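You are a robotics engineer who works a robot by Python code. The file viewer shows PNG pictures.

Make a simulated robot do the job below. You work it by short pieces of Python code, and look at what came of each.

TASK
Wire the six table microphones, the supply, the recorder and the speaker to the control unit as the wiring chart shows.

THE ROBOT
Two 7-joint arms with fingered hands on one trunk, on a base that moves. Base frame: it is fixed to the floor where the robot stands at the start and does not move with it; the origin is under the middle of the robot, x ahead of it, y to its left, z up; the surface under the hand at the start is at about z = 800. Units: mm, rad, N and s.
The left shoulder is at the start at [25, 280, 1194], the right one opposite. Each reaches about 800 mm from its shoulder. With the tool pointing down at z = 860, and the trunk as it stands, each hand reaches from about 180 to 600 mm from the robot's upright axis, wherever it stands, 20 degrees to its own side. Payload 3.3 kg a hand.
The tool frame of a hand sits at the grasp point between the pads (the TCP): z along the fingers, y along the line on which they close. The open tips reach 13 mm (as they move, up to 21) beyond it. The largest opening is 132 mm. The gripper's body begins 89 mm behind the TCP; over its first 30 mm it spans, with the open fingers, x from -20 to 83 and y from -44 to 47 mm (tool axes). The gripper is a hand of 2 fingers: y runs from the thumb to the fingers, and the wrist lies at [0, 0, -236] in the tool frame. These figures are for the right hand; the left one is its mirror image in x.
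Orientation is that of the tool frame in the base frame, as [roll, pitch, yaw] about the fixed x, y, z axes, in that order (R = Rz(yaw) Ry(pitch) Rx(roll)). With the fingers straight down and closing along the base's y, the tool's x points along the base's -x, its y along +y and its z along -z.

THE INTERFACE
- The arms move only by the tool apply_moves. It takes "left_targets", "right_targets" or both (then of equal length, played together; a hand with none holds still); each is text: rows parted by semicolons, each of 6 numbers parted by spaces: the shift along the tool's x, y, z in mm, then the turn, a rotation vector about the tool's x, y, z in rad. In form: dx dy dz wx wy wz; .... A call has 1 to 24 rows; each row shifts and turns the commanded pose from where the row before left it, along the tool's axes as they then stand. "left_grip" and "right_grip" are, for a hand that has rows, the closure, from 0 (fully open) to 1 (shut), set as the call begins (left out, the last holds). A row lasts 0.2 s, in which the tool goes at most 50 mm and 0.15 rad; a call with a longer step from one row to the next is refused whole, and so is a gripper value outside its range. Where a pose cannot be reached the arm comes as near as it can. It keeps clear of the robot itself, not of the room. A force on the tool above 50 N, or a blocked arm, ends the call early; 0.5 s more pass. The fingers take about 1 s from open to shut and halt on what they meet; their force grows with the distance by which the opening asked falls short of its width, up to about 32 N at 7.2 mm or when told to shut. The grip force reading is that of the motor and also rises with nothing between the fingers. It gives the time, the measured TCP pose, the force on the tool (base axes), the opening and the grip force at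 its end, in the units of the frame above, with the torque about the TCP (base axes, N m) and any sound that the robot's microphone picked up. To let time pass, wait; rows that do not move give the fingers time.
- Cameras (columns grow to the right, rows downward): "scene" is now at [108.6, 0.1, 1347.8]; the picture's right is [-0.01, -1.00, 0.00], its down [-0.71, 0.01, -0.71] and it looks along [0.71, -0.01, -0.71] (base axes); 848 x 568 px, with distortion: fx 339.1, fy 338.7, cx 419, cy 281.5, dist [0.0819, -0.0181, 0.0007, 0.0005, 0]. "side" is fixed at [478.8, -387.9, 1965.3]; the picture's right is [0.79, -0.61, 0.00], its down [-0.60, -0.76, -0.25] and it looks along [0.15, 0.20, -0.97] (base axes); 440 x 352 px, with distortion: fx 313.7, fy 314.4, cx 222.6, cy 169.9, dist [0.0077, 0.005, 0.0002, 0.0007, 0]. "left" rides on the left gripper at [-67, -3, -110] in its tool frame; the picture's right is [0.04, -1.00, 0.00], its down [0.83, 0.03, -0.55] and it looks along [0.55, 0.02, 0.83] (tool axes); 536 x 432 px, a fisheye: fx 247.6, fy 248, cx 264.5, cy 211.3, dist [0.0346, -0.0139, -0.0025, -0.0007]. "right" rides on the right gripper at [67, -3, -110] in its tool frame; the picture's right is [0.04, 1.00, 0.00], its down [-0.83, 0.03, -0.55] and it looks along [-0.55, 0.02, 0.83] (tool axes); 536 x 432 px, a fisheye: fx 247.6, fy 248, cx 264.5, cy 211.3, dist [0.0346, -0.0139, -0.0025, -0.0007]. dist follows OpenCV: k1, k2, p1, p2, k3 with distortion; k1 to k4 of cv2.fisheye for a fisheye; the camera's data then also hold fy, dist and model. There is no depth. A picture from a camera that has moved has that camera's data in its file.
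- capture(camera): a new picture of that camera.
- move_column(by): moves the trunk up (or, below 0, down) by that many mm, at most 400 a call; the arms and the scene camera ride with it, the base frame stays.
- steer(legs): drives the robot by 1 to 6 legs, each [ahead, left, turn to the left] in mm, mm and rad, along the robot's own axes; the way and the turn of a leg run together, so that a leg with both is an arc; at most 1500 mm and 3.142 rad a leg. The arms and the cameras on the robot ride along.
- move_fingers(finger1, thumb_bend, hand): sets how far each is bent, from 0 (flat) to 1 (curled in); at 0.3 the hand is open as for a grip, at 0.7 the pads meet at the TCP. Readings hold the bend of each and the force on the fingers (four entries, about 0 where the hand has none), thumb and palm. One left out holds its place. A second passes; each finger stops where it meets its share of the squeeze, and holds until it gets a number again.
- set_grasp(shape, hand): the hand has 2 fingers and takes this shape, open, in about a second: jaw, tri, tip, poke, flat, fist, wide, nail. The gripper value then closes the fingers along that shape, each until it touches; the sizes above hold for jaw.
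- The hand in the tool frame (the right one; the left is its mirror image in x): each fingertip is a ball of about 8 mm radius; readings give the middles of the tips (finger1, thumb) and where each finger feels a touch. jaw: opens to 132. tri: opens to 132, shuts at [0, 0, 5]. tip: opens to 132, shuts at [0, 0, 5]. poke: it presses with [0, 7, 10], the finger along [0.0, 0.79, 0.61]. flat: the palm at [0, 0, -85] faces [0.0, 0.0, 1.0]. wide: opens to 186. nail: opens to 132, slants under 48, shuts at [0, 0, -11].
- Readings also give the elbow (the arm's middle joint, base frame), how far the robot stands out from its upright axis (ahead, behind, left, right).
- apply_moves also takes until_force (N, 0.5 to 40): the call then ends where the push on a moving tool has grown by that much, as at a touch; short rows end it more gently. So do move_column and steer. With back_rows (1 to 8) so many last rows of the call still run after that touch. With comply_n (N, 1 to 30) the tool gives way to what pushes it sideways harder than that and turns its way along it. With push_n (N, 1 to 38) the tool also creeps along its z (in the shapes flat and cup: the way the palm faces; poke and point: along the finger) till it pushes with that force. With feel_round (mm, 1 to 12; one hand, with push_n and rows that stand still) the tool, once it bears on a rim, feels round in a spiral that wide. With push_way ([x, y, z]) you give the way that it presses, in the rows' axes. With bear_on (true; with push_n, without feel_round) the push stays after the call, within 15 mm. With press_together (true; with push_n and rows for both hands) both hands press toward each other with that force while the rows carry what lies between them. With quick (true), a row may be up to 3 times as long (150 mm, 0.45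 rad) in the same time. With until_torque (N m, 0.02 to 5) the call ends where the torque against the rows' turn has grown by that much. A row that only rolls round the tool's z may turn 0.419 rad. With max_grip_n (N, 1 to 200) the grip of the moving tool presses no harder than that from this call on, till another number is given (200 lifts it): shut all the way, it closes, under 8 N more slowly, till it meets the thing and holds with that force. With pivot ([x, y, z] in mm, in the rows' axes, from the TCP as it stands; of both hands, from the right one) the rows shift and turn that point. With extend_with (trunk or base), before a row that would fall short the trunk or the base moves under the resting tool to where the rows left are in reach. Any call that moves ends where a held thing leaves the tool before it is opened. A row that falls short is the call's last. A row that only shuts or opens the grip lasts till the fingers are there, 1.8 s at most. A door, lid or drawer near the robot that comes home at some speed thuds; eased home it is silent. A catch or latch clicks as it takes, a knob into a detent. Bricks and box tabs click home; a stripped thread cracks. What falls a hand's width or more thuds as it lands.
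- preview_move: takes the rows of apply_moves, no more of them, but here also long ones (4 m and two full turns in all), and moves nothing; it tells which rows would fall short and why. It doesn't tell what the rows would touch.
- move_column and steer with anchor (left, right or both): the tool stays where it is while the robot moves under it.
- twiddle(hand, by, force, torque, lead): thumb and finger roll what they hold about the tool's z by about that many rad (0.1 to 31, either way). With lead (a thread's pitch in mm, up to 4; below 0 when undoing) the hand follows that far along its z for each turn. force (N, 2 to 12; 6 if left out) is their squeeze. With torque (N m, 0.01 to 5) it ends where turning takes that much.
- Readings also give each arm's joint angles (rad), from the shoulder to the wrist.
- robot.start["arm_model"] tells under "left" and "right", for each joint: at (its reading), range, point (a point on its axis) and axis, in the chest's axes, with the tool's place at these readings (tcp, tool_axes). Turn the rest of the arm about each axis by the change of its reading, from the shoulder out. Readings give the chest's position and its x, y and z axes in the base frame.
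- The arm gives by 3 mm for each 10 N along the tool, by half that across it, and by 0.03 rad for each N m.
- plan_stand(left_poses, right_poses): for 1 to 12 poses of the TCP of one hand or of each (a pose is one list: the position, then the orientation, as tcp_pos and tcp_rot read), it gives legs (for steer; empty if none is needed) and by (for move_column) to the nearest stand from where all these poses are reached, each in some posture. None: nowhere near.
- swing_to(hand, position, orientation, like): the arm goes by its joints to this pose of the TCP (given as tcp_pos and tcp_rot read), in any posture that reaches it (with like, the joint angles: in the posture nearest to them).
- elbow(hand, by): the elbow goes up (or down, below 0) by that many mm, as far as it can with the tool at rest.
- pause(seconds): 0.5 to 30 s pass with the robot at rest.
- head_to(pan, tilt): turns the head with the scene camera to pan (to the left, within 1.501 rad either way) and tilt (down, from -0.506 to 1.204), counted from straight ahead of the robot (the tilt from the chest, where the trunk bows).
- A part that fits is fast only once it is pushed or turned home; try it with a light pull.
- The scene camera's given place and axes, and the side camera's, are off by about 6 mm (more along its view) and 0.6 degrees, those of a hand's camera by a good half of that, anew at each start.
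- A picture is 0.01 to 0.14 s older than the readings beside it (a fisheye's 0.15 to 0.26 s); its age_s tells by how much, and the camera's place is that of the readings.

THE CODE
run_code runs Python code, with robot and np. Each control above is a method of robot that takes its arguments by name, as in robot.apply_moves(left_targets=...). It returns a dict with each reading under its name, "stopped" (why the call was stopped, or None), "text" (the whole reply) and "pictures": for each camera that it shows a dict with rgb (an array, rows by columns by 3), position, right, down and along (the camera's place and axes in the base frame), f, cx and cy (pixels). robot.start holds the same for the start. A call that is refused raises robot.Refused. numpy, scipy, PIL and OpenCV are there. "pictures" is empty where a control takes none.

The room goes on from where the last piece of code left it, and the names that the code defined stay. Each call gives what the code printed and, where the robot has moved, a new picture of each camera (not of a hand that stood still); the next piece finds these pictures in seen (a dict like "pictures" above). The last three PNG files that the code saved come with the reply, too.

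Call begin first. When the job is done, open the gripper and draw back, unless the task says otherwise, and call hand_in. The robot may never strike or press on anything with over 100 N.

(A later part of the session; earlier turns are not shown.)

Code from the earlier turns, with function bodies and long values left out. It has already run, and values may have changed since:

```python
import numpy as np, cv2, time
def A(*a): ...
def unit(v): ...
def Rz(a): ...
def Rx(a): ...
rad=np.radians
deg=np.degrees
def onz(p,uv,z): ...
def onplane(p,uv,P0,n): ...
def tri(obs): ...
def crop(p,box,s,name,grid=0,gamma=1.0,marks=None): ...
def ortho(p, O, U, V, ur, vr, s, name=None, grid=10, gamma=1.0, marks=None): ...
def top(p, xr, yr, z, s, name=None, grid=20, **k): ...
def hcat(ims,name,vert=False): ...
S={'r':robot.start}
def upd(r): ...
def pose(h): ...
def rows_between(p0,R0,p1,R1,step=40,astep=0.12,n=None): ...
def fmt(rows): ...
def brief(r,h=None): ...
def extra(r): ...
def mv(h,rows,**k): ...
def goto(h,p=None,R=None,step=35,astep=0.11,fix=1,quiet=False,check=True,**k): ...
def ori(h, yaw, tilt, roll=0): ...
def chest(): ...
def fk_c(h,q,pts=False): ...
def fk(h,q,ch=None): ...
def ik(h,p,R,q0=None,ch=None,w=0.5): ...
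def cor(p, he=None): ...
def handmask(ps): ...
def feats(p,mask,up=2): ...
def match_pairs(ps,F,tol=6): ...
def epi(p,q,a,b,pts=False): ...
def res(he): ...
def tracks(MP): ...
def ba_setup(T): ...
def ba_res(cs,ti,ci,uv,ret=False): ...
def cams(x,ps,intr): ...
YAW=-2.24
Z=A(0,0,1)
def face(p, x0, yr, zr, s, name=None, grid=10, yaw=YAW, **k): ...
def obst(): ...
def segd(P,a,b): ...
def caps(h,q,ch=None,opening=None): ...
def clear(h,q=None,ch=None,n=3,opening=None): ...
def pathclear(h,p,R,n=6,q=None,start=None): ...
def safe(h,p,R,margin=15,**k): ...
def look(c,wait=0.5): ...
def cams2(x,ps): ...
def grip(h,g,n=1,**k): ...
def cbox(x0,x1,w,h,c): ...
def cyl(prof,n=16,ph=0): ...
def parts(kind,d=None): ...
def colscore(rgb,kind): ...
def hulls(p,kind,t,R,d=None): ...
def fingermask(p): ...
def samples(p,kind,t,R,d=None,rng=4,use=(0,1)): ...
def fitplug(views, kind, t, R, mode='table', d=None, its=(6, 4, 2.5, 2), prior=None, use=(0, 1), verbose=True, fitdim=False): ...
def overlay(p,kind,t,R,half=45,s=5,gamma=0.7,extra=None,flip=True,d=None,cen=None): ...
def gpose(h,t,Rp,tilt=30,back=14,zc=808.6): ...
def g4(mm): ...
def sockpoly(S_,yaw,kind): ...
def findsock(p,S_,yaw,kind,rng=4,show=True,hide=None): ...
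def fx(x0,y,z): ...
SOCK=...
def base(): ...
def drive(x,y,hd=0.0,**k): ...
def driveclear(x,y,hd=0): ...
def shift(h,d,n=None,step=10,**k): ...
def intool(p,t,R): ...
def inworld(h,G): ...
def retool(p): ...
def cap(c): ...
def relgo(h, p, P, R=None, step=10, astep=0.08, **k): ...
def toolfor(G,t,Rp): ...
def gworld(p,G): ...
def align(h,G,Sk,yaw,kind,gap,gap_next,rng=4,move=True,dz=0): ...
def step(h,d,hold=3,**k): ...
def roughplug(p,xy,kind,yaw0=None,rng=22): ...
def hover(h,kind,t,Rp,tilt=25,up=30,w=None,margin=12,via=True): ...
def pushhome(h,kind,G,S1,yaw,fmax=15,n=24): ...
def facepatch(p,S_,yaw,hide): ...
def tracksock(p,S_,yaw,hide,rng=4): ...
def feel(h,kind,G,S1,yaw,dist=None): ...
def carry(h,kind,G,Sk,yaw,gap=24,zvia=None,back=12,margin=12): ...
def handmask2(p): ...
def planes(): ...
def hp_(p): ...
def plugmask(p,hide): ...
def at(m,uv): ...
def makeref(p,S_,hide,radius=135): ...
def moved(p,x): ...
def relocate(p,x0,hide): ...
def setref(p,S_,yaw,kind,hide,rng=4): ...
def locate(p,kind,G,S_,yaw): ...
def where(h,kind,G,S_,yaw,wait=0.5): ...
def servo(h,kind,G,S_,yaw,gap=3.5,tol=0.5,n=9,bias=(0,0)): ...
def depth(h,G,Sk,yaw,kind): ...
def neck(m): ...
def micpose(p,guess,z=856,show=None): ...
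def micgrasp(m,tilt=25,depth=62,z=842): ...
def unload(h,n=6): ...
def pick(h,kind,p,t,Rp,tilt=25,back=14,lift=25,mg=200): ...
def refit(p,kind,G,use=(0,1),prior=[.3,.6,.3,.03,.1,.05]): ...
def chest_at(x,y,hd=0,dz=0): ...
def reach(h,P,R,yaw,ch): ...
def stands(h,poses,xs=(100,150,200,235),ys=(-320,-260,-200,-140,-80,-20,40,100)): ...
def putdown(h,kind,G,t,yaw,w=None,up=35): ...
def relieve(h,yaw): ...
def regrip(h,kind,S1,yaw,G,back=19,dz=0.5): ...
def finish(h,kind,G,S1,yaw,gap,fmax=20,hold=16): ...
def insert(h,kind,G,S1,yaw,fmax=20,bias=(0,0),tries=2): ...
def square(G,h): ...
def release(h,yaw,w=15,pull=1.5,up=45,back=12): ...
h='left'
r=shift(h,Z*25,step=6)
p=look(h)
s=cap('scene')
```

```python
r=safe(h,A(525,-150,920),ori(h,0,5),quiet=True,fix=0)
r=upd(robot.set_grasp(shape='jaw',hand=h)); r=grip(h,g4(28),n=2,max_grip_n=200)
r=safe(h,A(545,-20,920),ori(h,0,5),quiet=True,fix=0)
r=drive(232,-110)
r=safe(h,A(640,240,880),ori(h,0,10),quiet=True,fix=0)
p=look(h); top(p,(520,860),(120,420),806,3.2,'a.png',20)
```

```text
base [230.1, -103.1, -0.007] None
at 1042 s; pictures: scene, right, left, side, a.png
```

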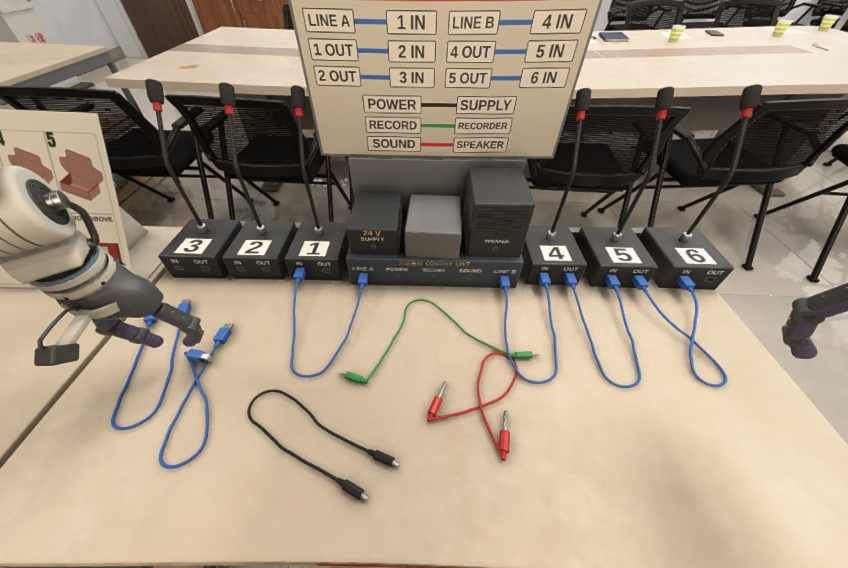

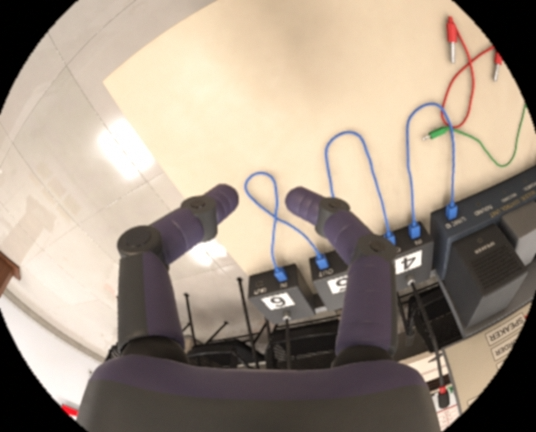

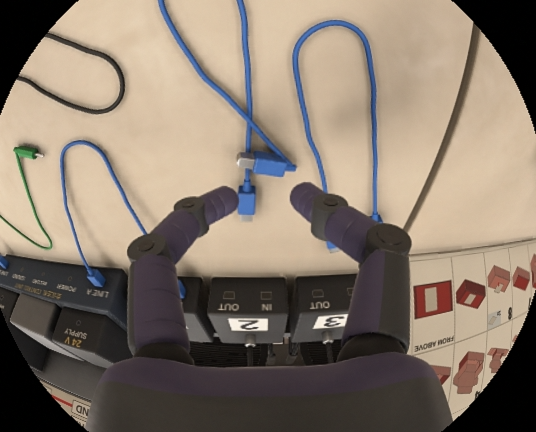

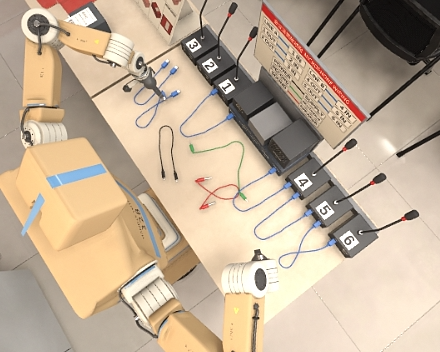

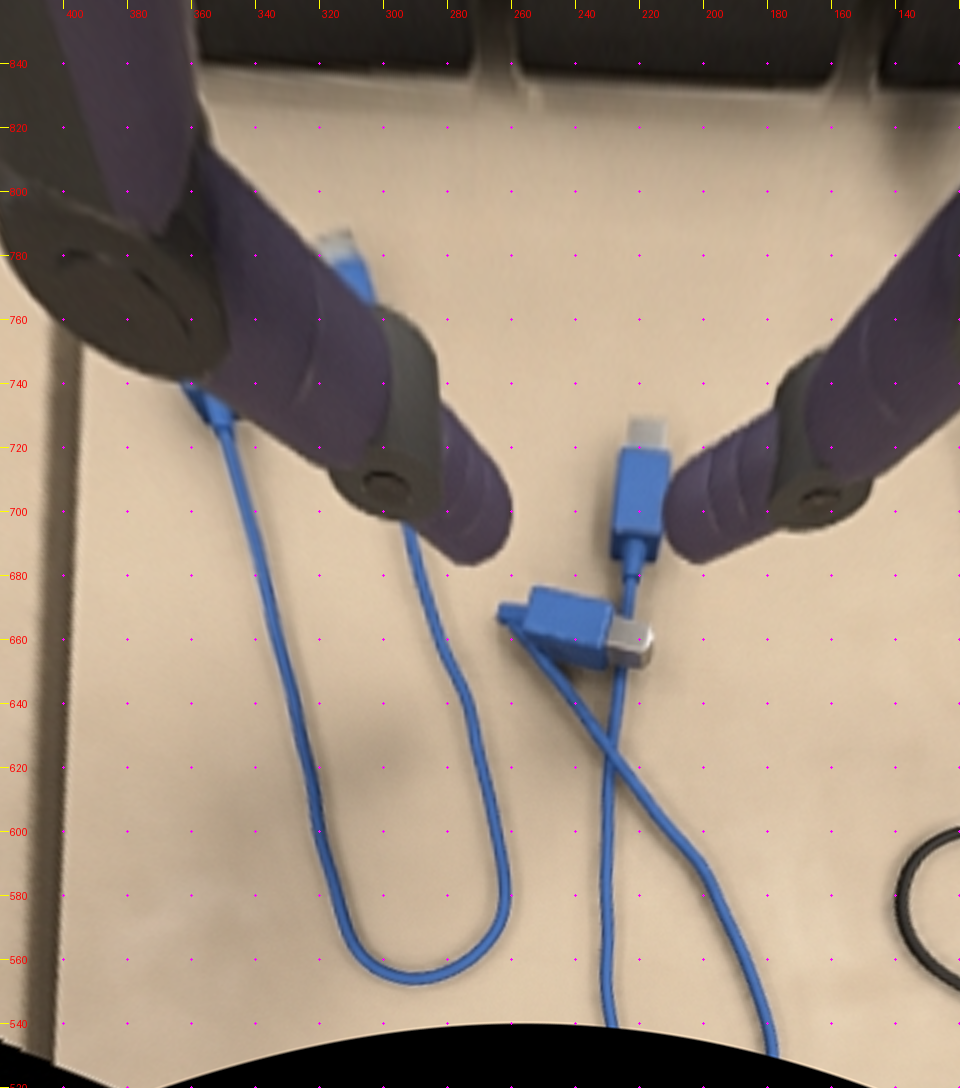

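```python
pa=p
r=safe(h,A(662,252,860),ori(h,-100,20),quiet=True,fix=0); extra(r)
p=look(h); print(S['r']['left_joint angles'])
t,Rp=roughplug(p,(662,240),'blue',-100)
t2,R2=fitplug([p,pa],'blue',t,Rp,mode='free',prior=[5,5,5,.5,.3,.3])
hcat([overlay(p,'blue',t2,R2,35,8),overlay(pa,'blue',t2,R2,35,8),overlay(p,None,t2,R2,35,8)],'a.png')
```

```text
[2.046, 0.848, -2.203, 1.419, -1.15, 0.637, -1.136]
 fit blue t [657.22 227.21 806.7 ] rpy [   0.     -0.   -104.58] n [60] med 0.48 
 fit blue t [658.25 230.2  810.11] rpy [   2.88   -6.2  -104.65] n [67, 73] med 0.40
at 1046 s; pictures: scene, left, side, a.png
```

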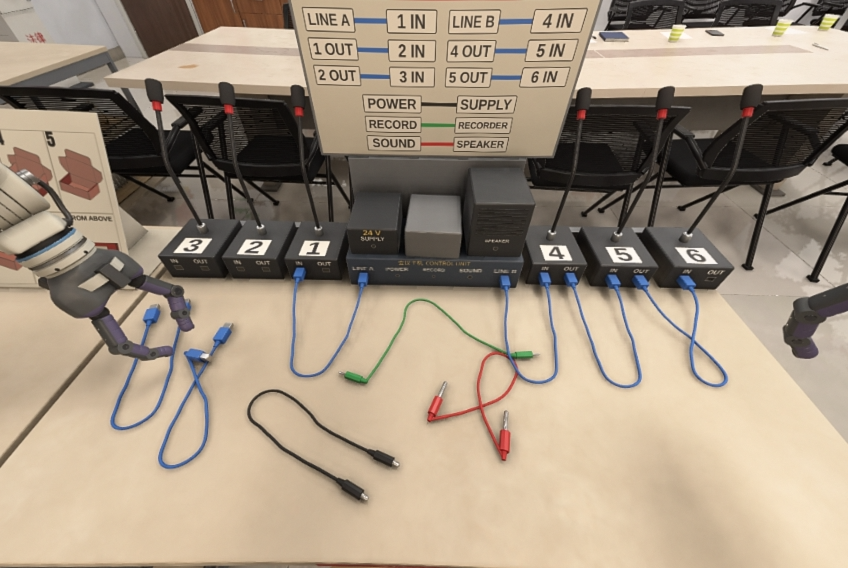

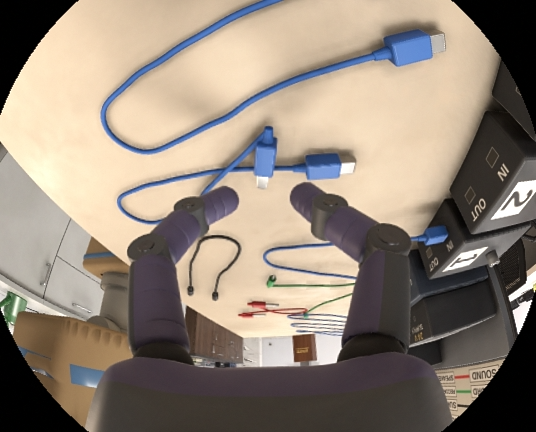

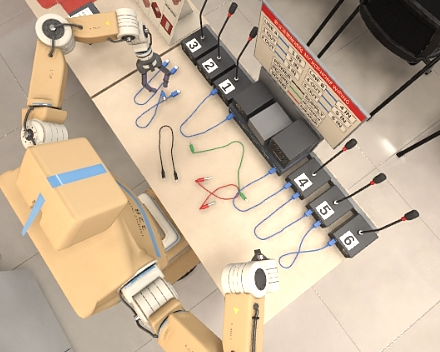

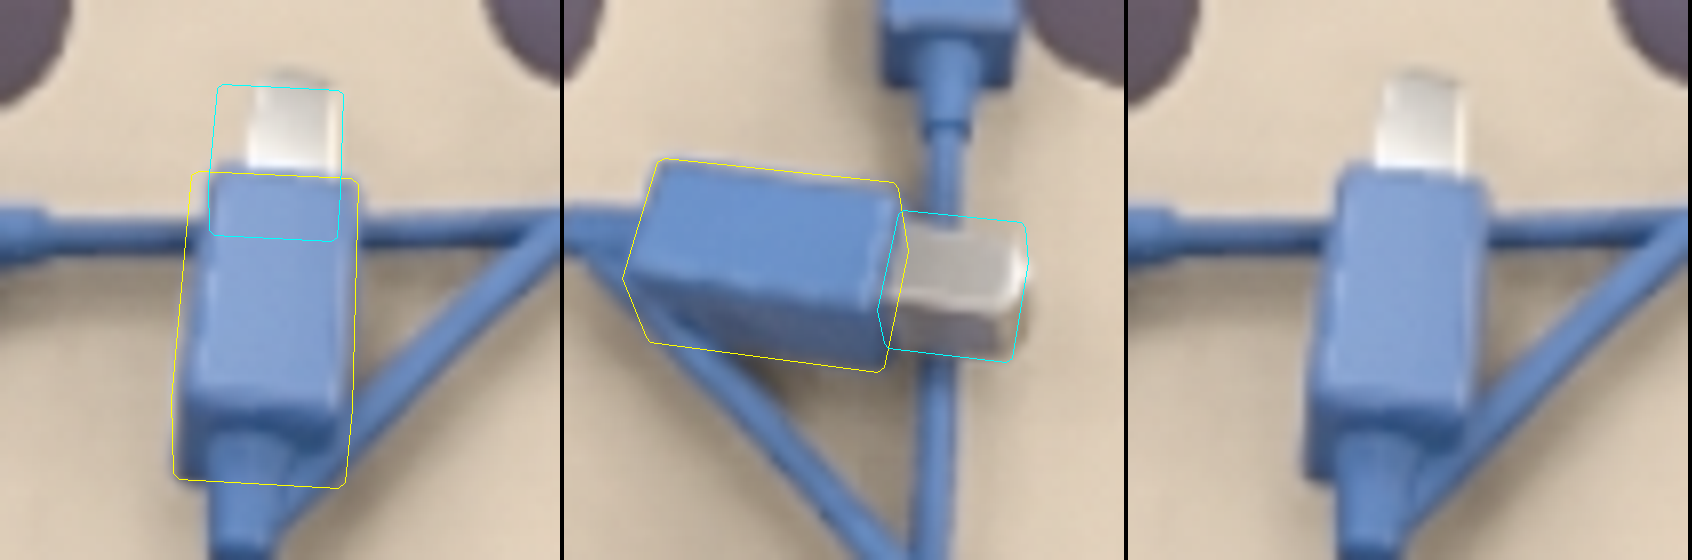

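```python
a=crop(p,(295,140,365,190),10,None,gamma=0.8); b=crop(p,(380,20,450,70),10,None,gamma=0.8); c=crop(p,(470,135,520,180),11,None,gamma=0.5)
hcat([a,b,c],'a.png')
# a low side view of an upright plug and of the turned plug
r=safe(h,A(690,262,835),ori(h,-100,50),quiet=True,fix=0); extra(r)
pb=look(h); crop(pb,(170,90,370,240),6,'b.png',gamma=0.8)
```

```text
at 1048 s; pictures: scene, left, side, a.png, b.png
```

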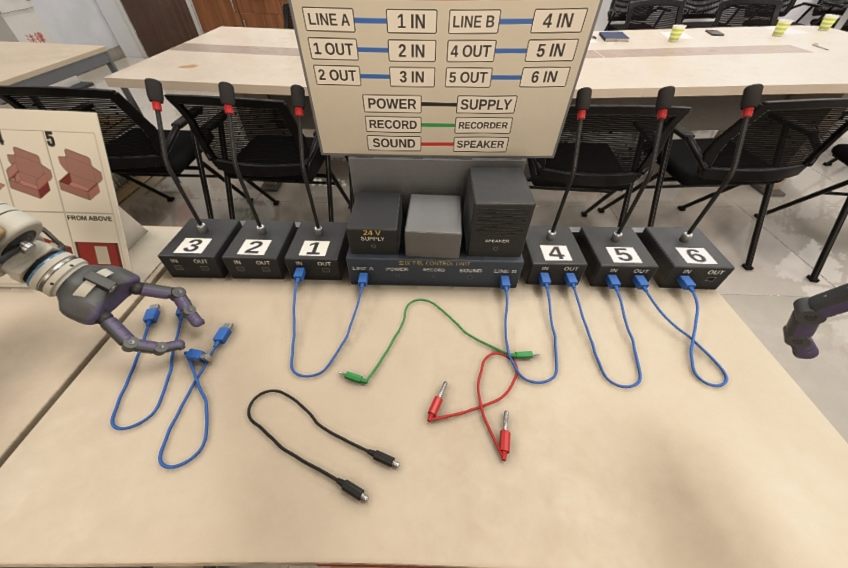

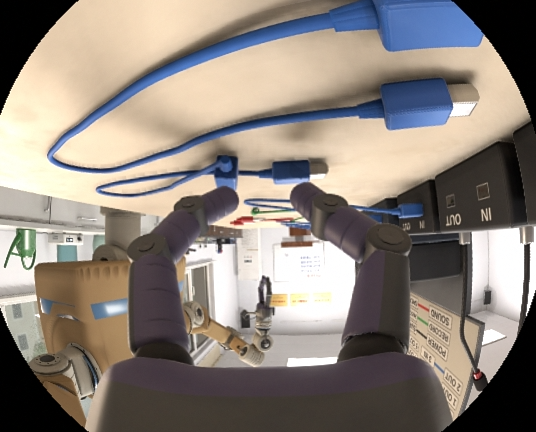

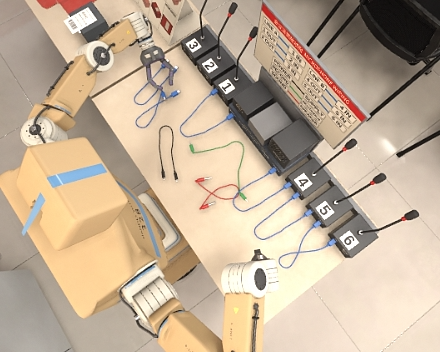

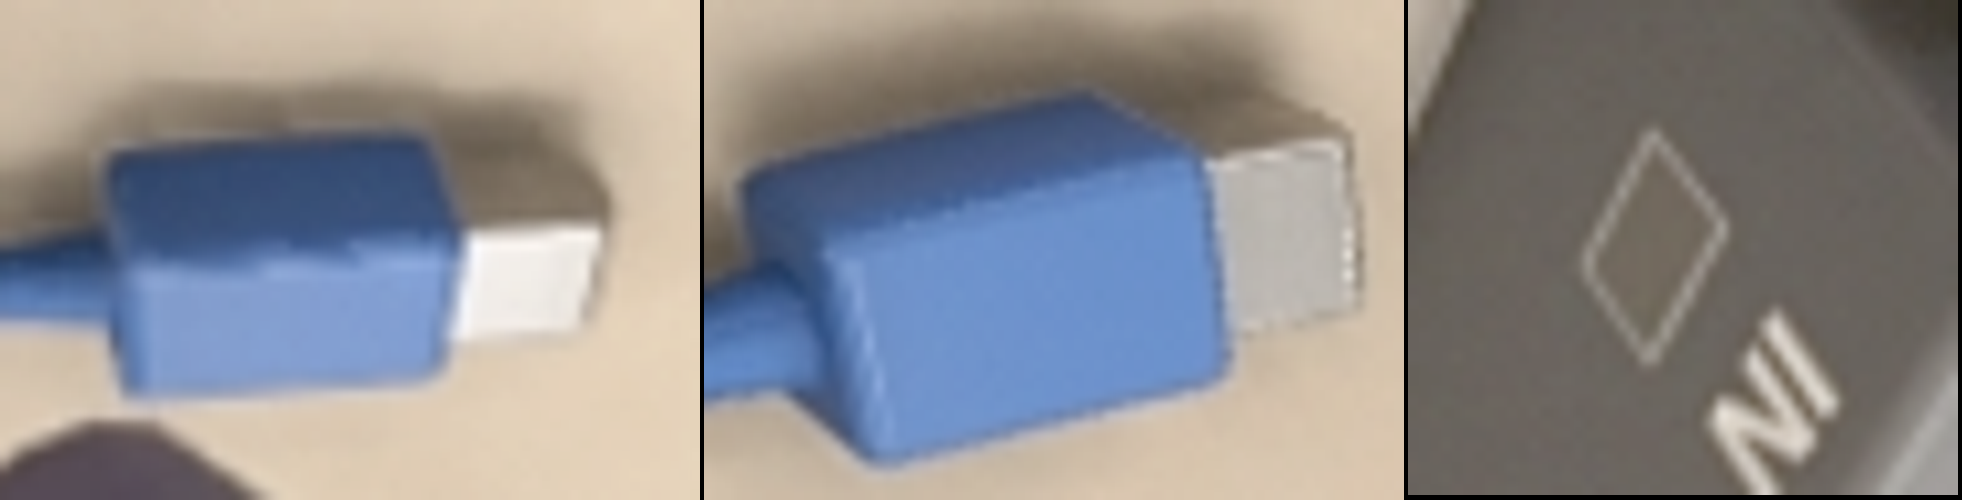

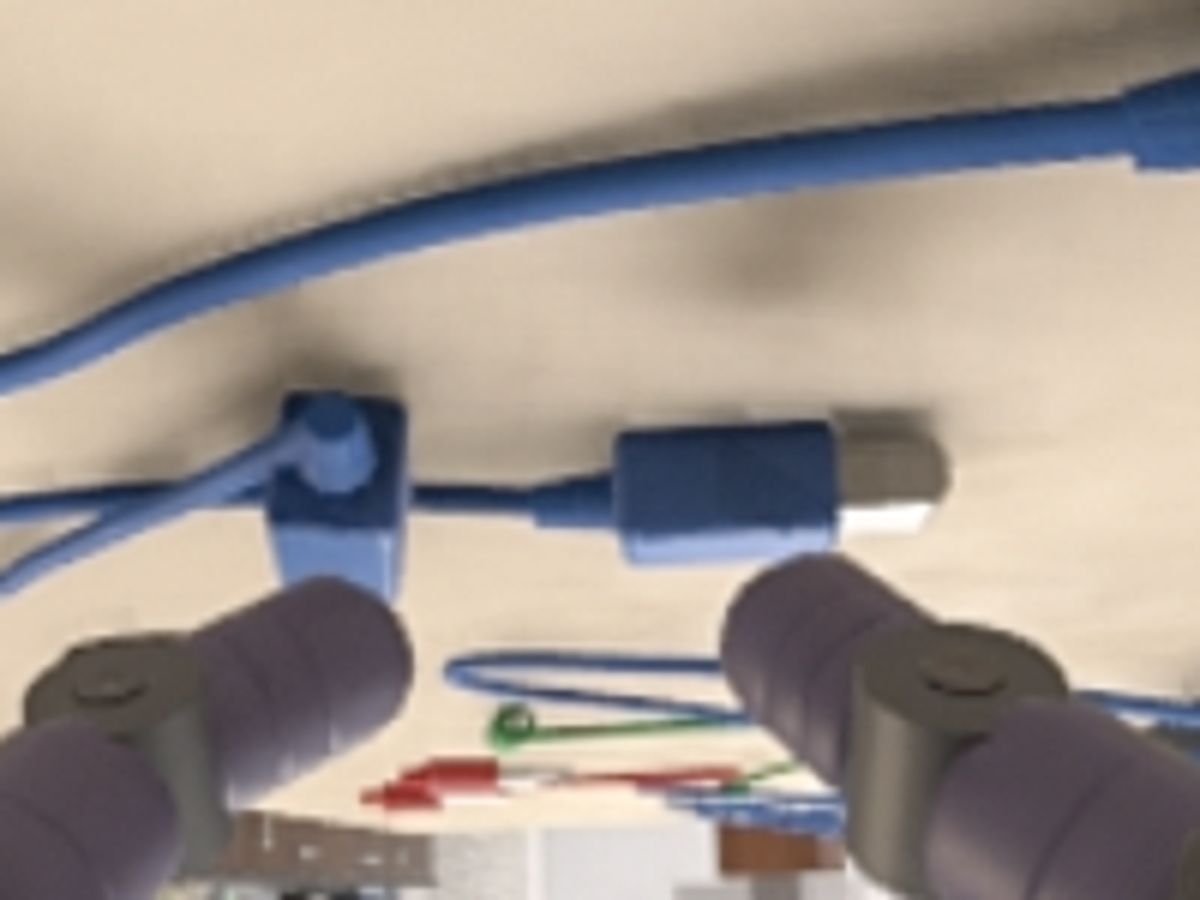

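```python
r=goto(h,A(690,250,875),ori(h,-80,25),quiet=True,fix=0)
r=safe(h,A(695,218,865),ori(h,-4,25),quiet=True,fix=0); p=look(h)
t,Rp=roughplug(p,(703,218),'blue',-4)
p,t,Rp=hover(h,'blue',t,Rp,up=25)
G,im=pick(h,'blue',p,t,Rp,lift=35,back=16); G=square(G,h); im.save('a.png')
G,S1,im=carry(h,'blue',G,SOCK['2IN'],YAW); im.save('b.png')
```

```text
fit blue t [713.35 219.01 806.7 ] rpy [-0.    0.   -6.48] n [75] med 0.24 
 fit blue t [714.75 220.1  806.7 ] rpy [-0.    0.   -6.17] n [87] med 0.22 
 q [1.778, 0.956, -1.772, 1.979, -1.196, -0.293, 0.876] [(211, 'f2', 'neck2'), (212, 'f2', 'mailer')]
 down: tip z 810.4 [-0.1, 0.0, 2.2] touched
 grip point in tool [-3.75  0.91  7.36]
 shut 13.6 32.0 [[-0.2, 12.2, 4.2], [-0.2, -13.2, 3.6]] [0.7, 0.2, 2.6]
 fit blue t [714.42 222.81 807.68] rpy [ 1.63 -0.03 -3.99] n [51] med 0.21 
 G [11.21 -1.01 13.19] [-177.68  -25.37   -2.04] -> [10.98 -1.45 13.37] [-178.91  -26.4    -1.5 ] lifted 13.5 15.0
 G [11.   -1.3  13.16] [-179.57  -26.26   -1.05] 14.4
 socket off dy 0.9 dz -0.3 score 45.0 n 51
 q [1.716, 0.768, -1.738, 1.494, -1.112, -0.223, 0.66] [(117, 'f1', 'neck2'), (140, 'f2', 'neck3')]
at 1071 s; pictures: scene, left, side, a.png, b.png
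```

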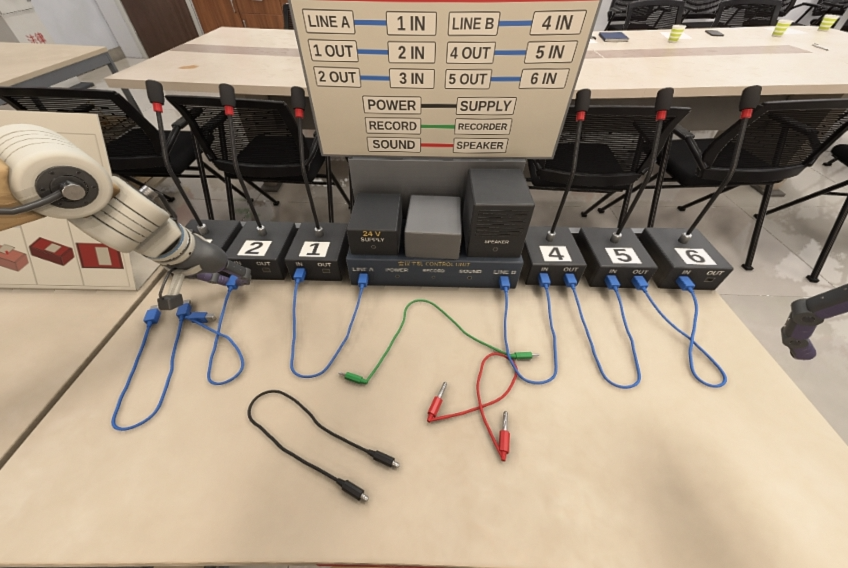

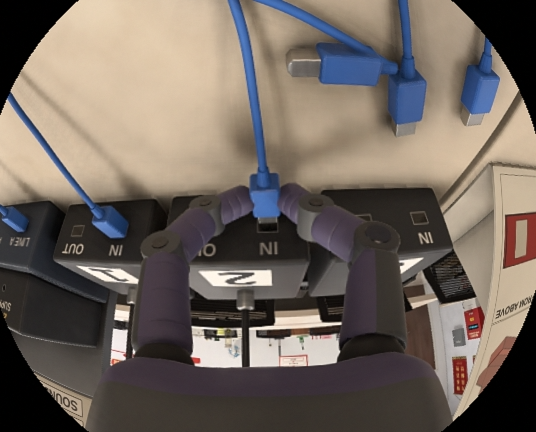

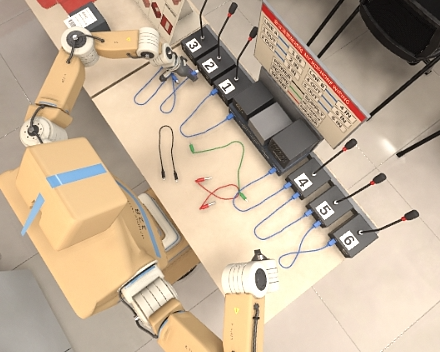

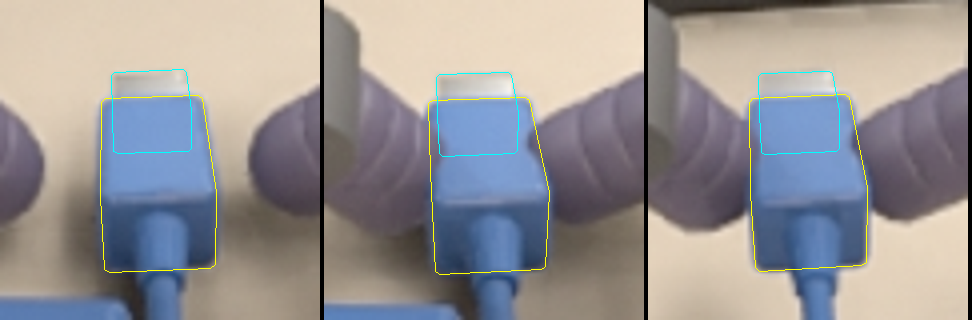

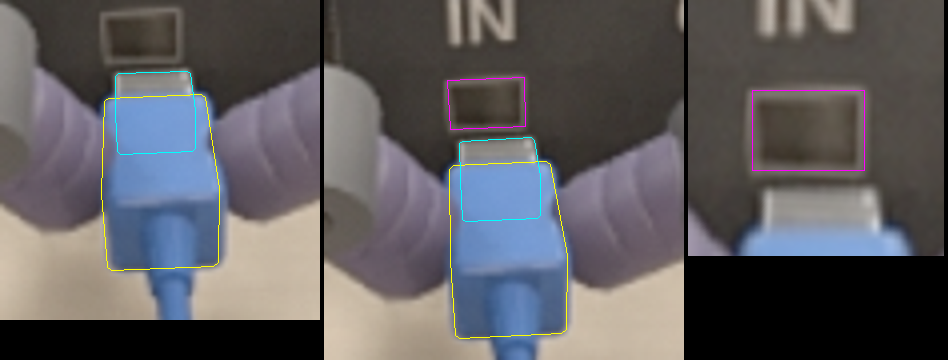

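```python
ok,im=insert(h,'blue',G,S1,YAW); im.save('a.png'); print(ok)
if ok:
    release(h,YAW,w=15); p=look(h); top(p,(660,880),(150,400),807,3.6,'b.png',20)
```

```text
servo (9.9 -0.3 0.2 c0.95) (2.4 0.3 0.7 c0.94) (3.2 0.1 0.1 c0.96)
 feel: tip->socket [-4.77 -0.43  0.93] c0.94 [-2.1, 1.6, 0.6] True
 push 8.0:-2,1,1 | 7.9:-3,1,1 | 7.0:-6,1,1
 ball [-20.52  -0.79   2.05] ball [-20.93  -1.16   0.13] ball [-24.01   0.69   1.39] ball [-23.75   0.55   0.87] shut 12.7 32.0 [2.3, 1.3, -1.6] [[-0.8, 13.1, 5.0], [0.1, -12.5, 3.2]]
 push 8.0:-0,2,0 | 7.9:-3,3,1 | 6.9:-6,2,0 | 5.9:-10,3,1 | 4.4:-9,2,1 | 3.9:-11,2,2 | 0.9:-7,3,1 heard: snap | 0.4:-10,3,3 | -0.1:-14,3,2
True
 pull [-13.94  -8.57  -2.04   0.29   3.29]
at 1107 s; pictures: scene, left, side, a.png, b.png
```

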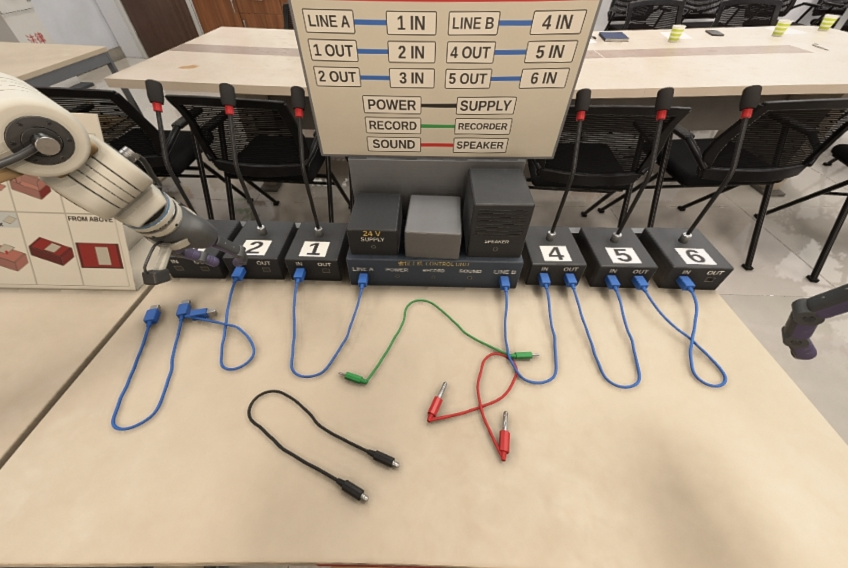

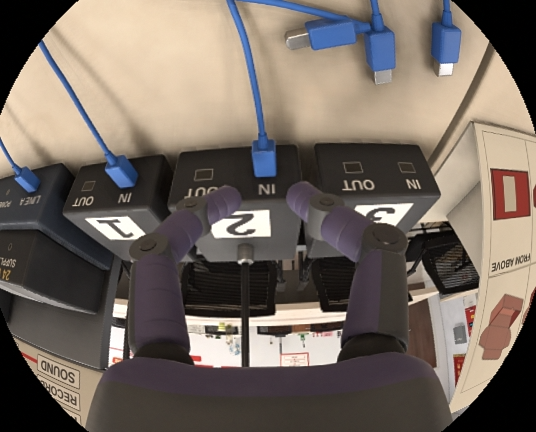

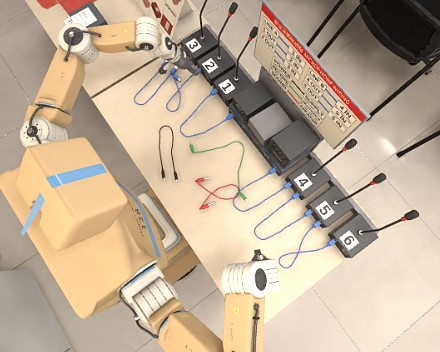

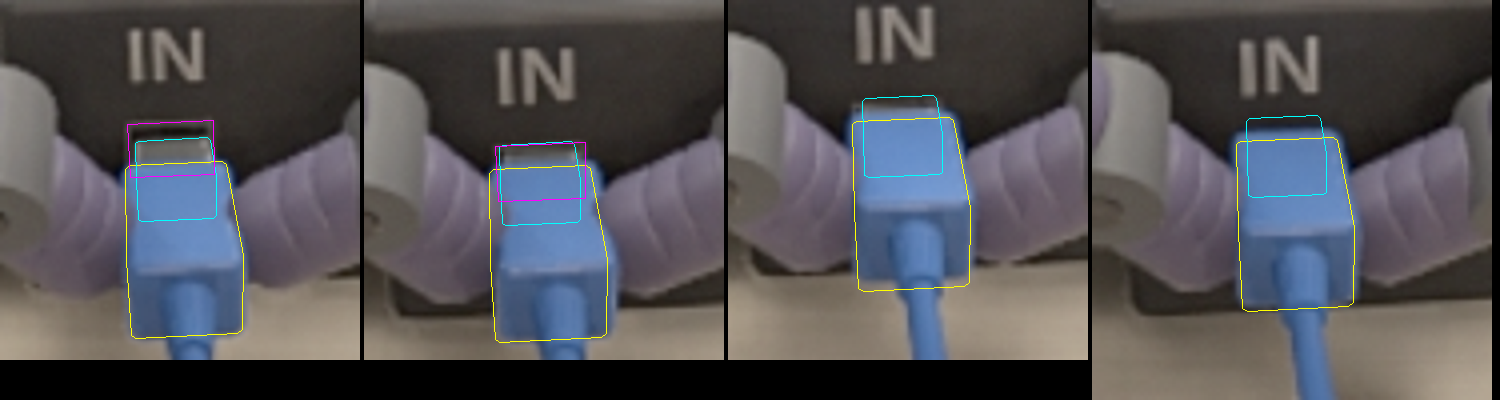

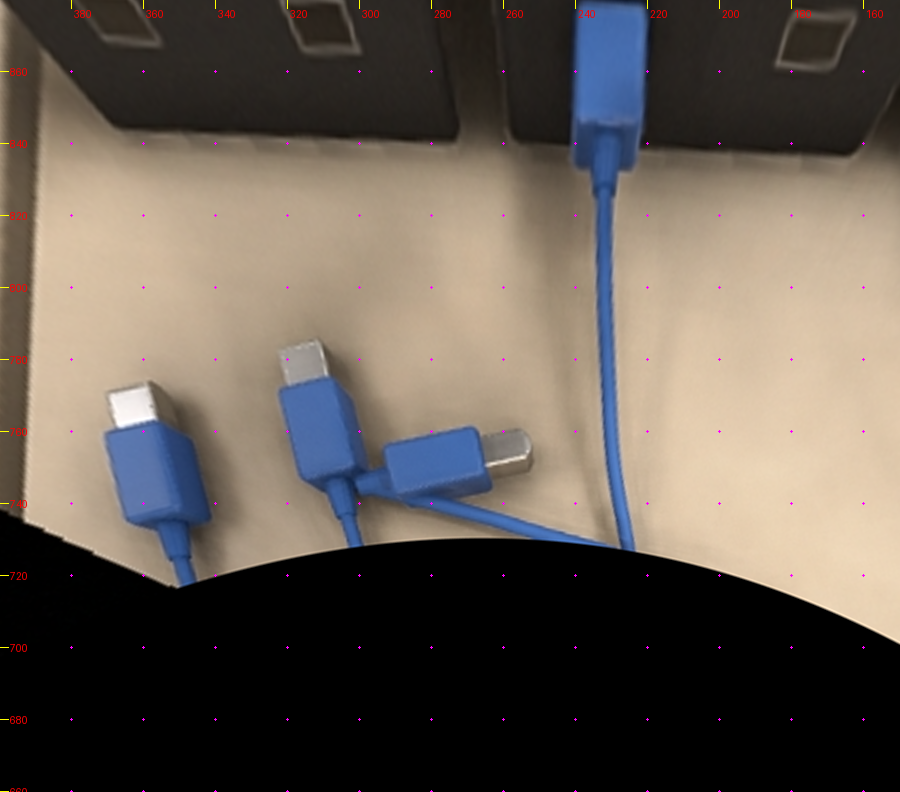

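```python
pa=p
r=safe(h,A(745,270,885),ori(h,-30,20),quiet=True,fix=0); pc=look(h)
r=safe(h,A(745,285,860),ori(h,-80,15),quiet=True,fix=0); extra(r)
p=look(h); print(S['r']['left_joint angles'],clear(h))
t,Rp=roughplug(p,(747,278),'blue',-80)
for ro in (0,45,90):
    t2,R2=fitplug([p,pa,pc],'blue',t,Rp@Rx(rad(ro)),mode='free',prior=[5,5,5,.5,.3,.3])
hcat([overlay(p,'blue',t2,R2,35,7),overlay(pa,'blue',t2,R2,40,6),overlay(pc,'blue',t2,R2,35,7)],'a.png')
top(pc,(600,850),(150,380),804,4,'b.png',20)
```

```text
[1.923, 0.592, -2.241, 0.876, -1.192, 0.735, -1.044] [(134, 'palm', 'mailer'), (143, 'palm', 'neck3'), (164, 'f2', 'neck2')]
 fit blue t [752.88 264.74 806.7 ] rpy [ -0.    -0.   -75.42] n [70] med 0.43 
 fit blue t [752.26 265.43 807.22] rpy [  4.24   1.26 -76.23] n [70, 94, 69] med 0.38 
 fit blue t [752.39 265.74 808.05] rpy [ 38.23   7.85 -72.79] n [50, 92, 64] med 0.36 
 fit blue t [752.36 265.58 806.8 ] rpy [ 90.87   1.23 -77.04] n [74, 100, 73] med 0.24
at 1113 s; pictures: scene, left, side, a.png, b.png
```

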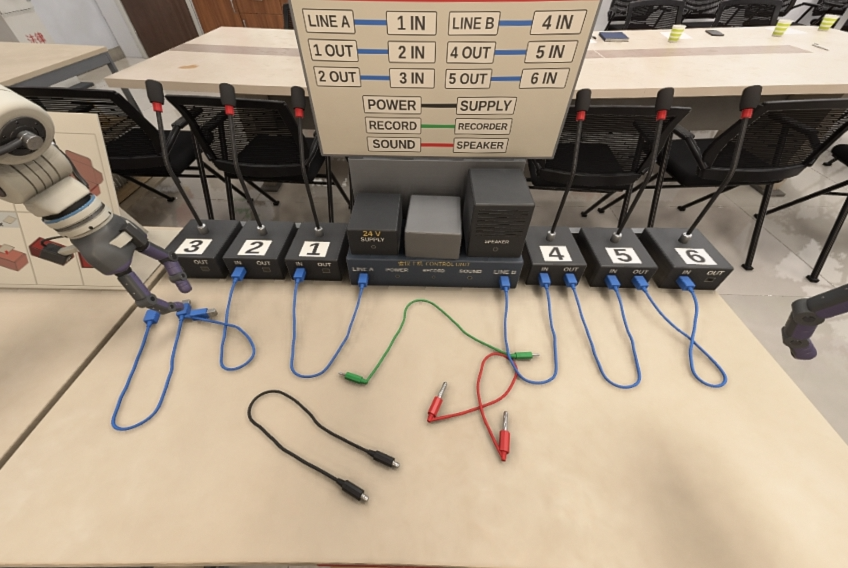

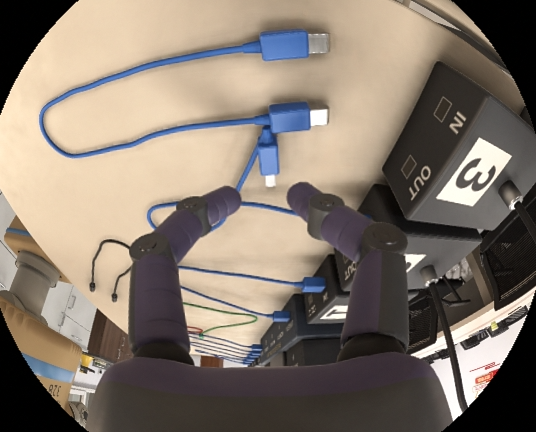

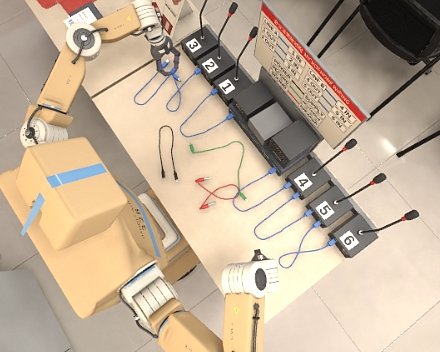

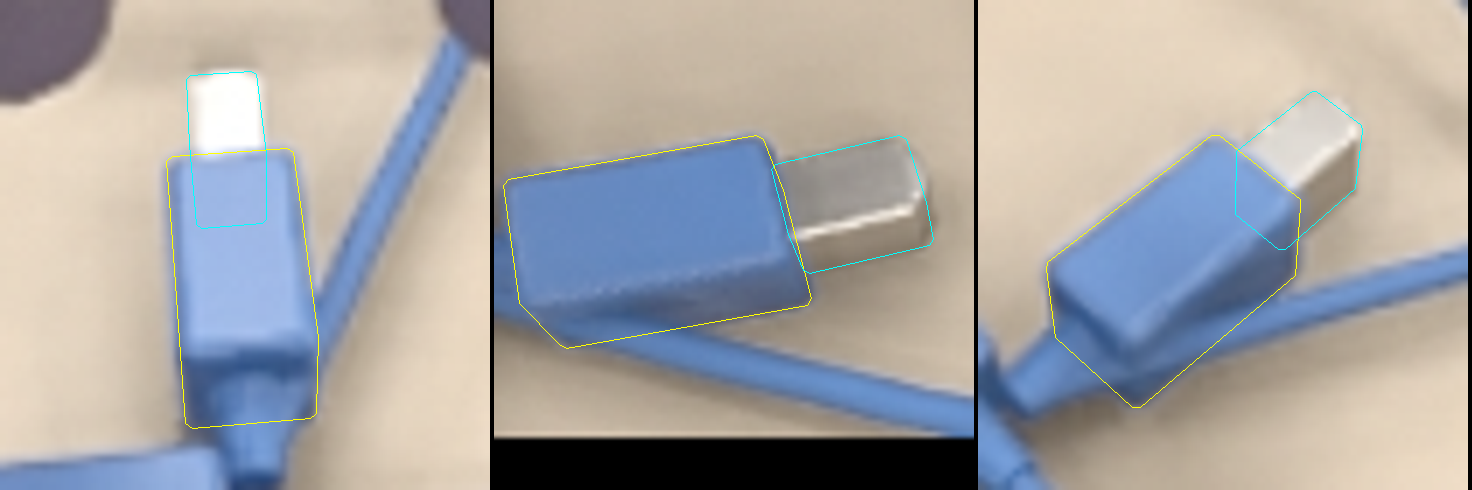

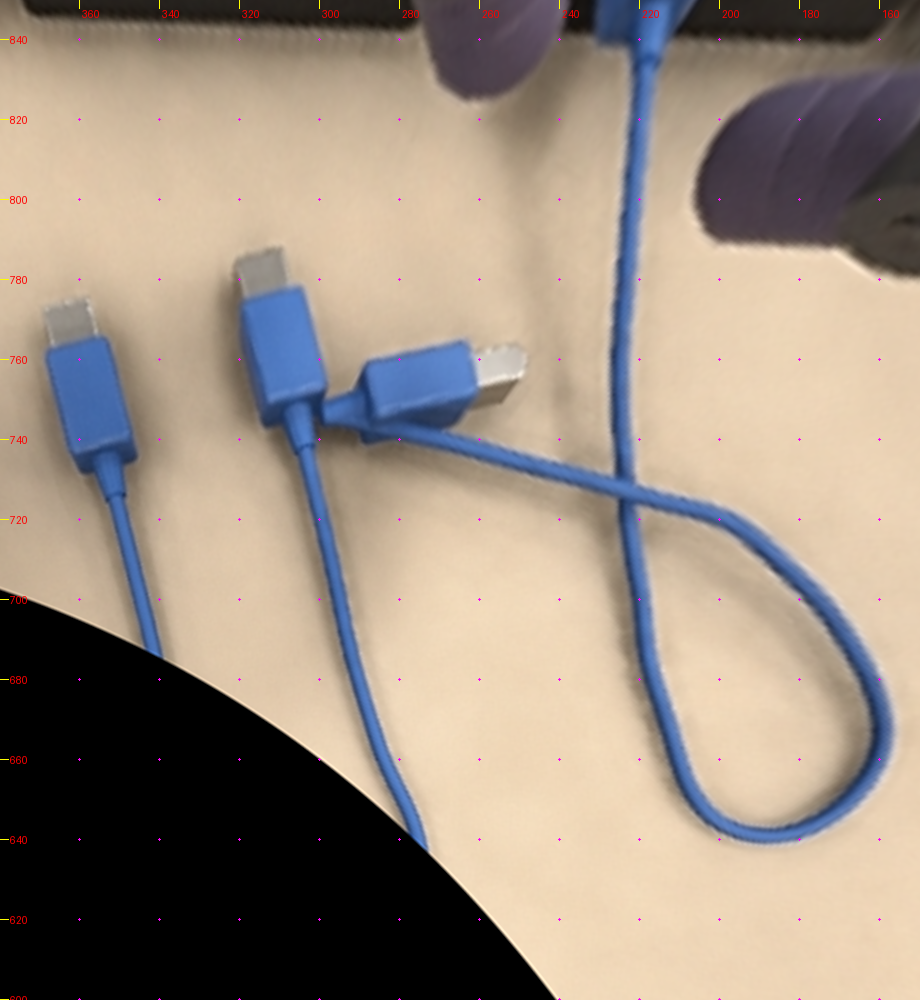

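```python
t,Rp=t2,R2; c=t-Rp[:,0]*12.45; yw=deg(np.arctan2(Rp[1,0],Rp[0,0]))+90; u=Rz(rad(yw))[:,0]; R=ori(h,yw,15)
B=A(c[0],c[1],0)+u*2
r=safe(h,B+Z*845-5*R[:,2],R,quiet=True,fix=0,grip=g4(1)); extra(r); r=grip(h,g4(1),n=2)
p=look(h); t,Rp=fitplug([p],'blue',t,Rp,its=(4,2.5,2)); c=t-Rp[:,0]*12.45; B=A(c[0],c[1],0)+u*2
r=relgo(h,p,B+Z*819-5*R[:,2],R,step=2,until_force=2); p=look(h); print(r['stopped'],p['tcp']+5*p['R'][:,2],B,S['r']['left_contact_force'])
ims=[crop(p,(205,130,325,250),4,None,gamma=0.7)]
for k in range(2):
    r=mv(h,[np.r_[p['R'].T@u*2,0,0,0]]*6,push_n=2,push_way=list(p['R'].T@A(0,0,-1))); extra(r); p=look(h); print(p['tcp']+5*p['R'][:,2],S['r']['left_contact_force'])
    ims.append(crop(p,(205,130,325,250),4,None,gamma=0.7))
hcat(ims,'a.png')
```

```text
fit blue t [752.42 265.3  807.  ] rpy [ 90.87   1.02 -77.05] n [95] med 0.27 
stopped in row 12 (left hand): the force on the tool changed by as much as was asked; the commanded pose now lies on the row's line, as far along as the tool got [751.56 278.56 825.28] [751.58 277.88   0.  ] [-0.2, -0.9, 2.6]
[762.1  280.84 825.41] [-0.3, 0.1, 1.0]
[774.86 284.29 821.74] [0.8, -0.6, -0.3]
at 1126 s; pictures: scene, left, side, a.png
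```

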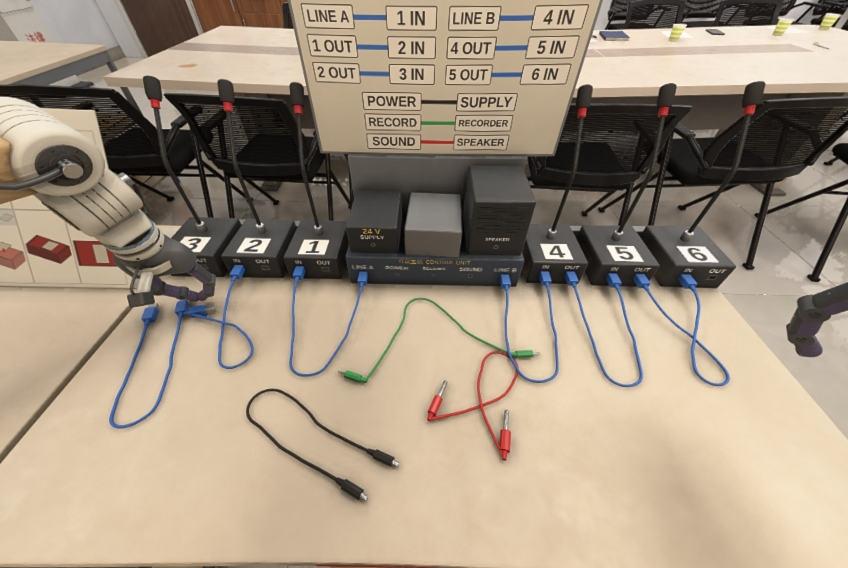

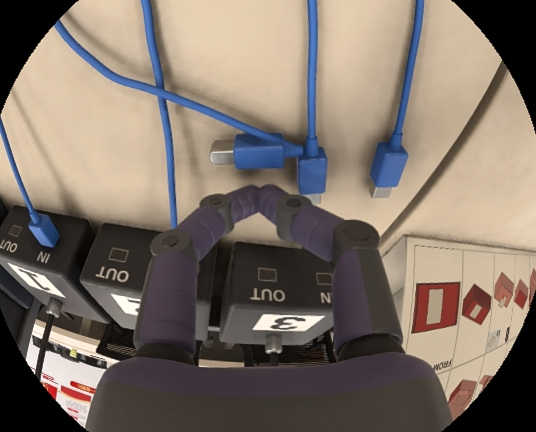

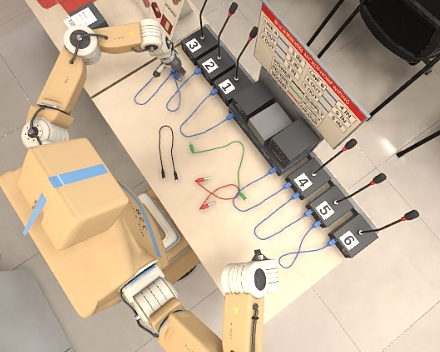

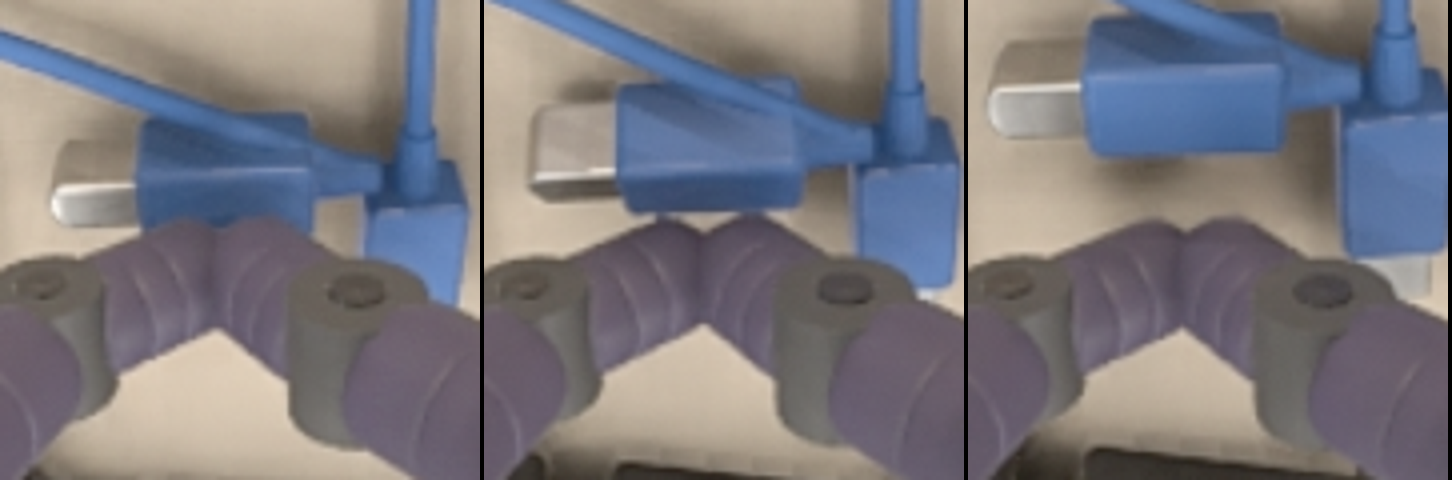

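```python
t,Rp=fitplug([p],'blue',t,Rp); c=t-Rp[:,0]*11; u=np.cross(Z,Rp[:,0]); u=unit(u*A(1,1,0)); print(u)
B=A(c[0],c[1],0)+u*(6.65+8.5)
r=relgo(h,p,B+u*3+Z*812-5*p['R'][:,2],p['R'],step=3,until_force=3); p=look(h); print(p['tcp']+5*p['R'][:,2],B)
ims=[crop(p,(205,130,325,250),4,None,gamma=0.7)]
Rt=p['R'].T
r=mv(h,[np.r_[Rt@(-u*1.5),0,0,0]]*2+[np.r_[Rt@(-u*1.4+Z*1.2),0,0,0]]*5); p=look(h); print(p['tcp']+5*p['R'][:,2],S['r']['left_contact_force']); ims.append(crop(p,(205,130,325,250),4,None,gamma=0.7))
r=mv(h,[np.r_[Rt@(-u*1.6+Z*0.4),0,0,0]]*6); p=look(h); print(p['tcp']+5*p['R'][:,2],S['r']['left_contact_force']); ims.append(crop(p,(205,130,325,250),4,None,gamma=0.7))
hcat(ims,'a.png')
```

```text
fit blue t [752.2  265.92 811.83] rpy [ 90.87   3.09 -77.02] n [120] med 0.35 
[ 0.97  0.22 -0.  ]
[766.88 281.81 811.23] [764.5  280.03   0.  ]
[756.62 278.9  818.43] [0.6, -1.0, 0.2]
[750.09 274.53 818.98] [-0.7, 0.1, -0.1]
at 1132 s; pictures: scene, left, side, a.png
```

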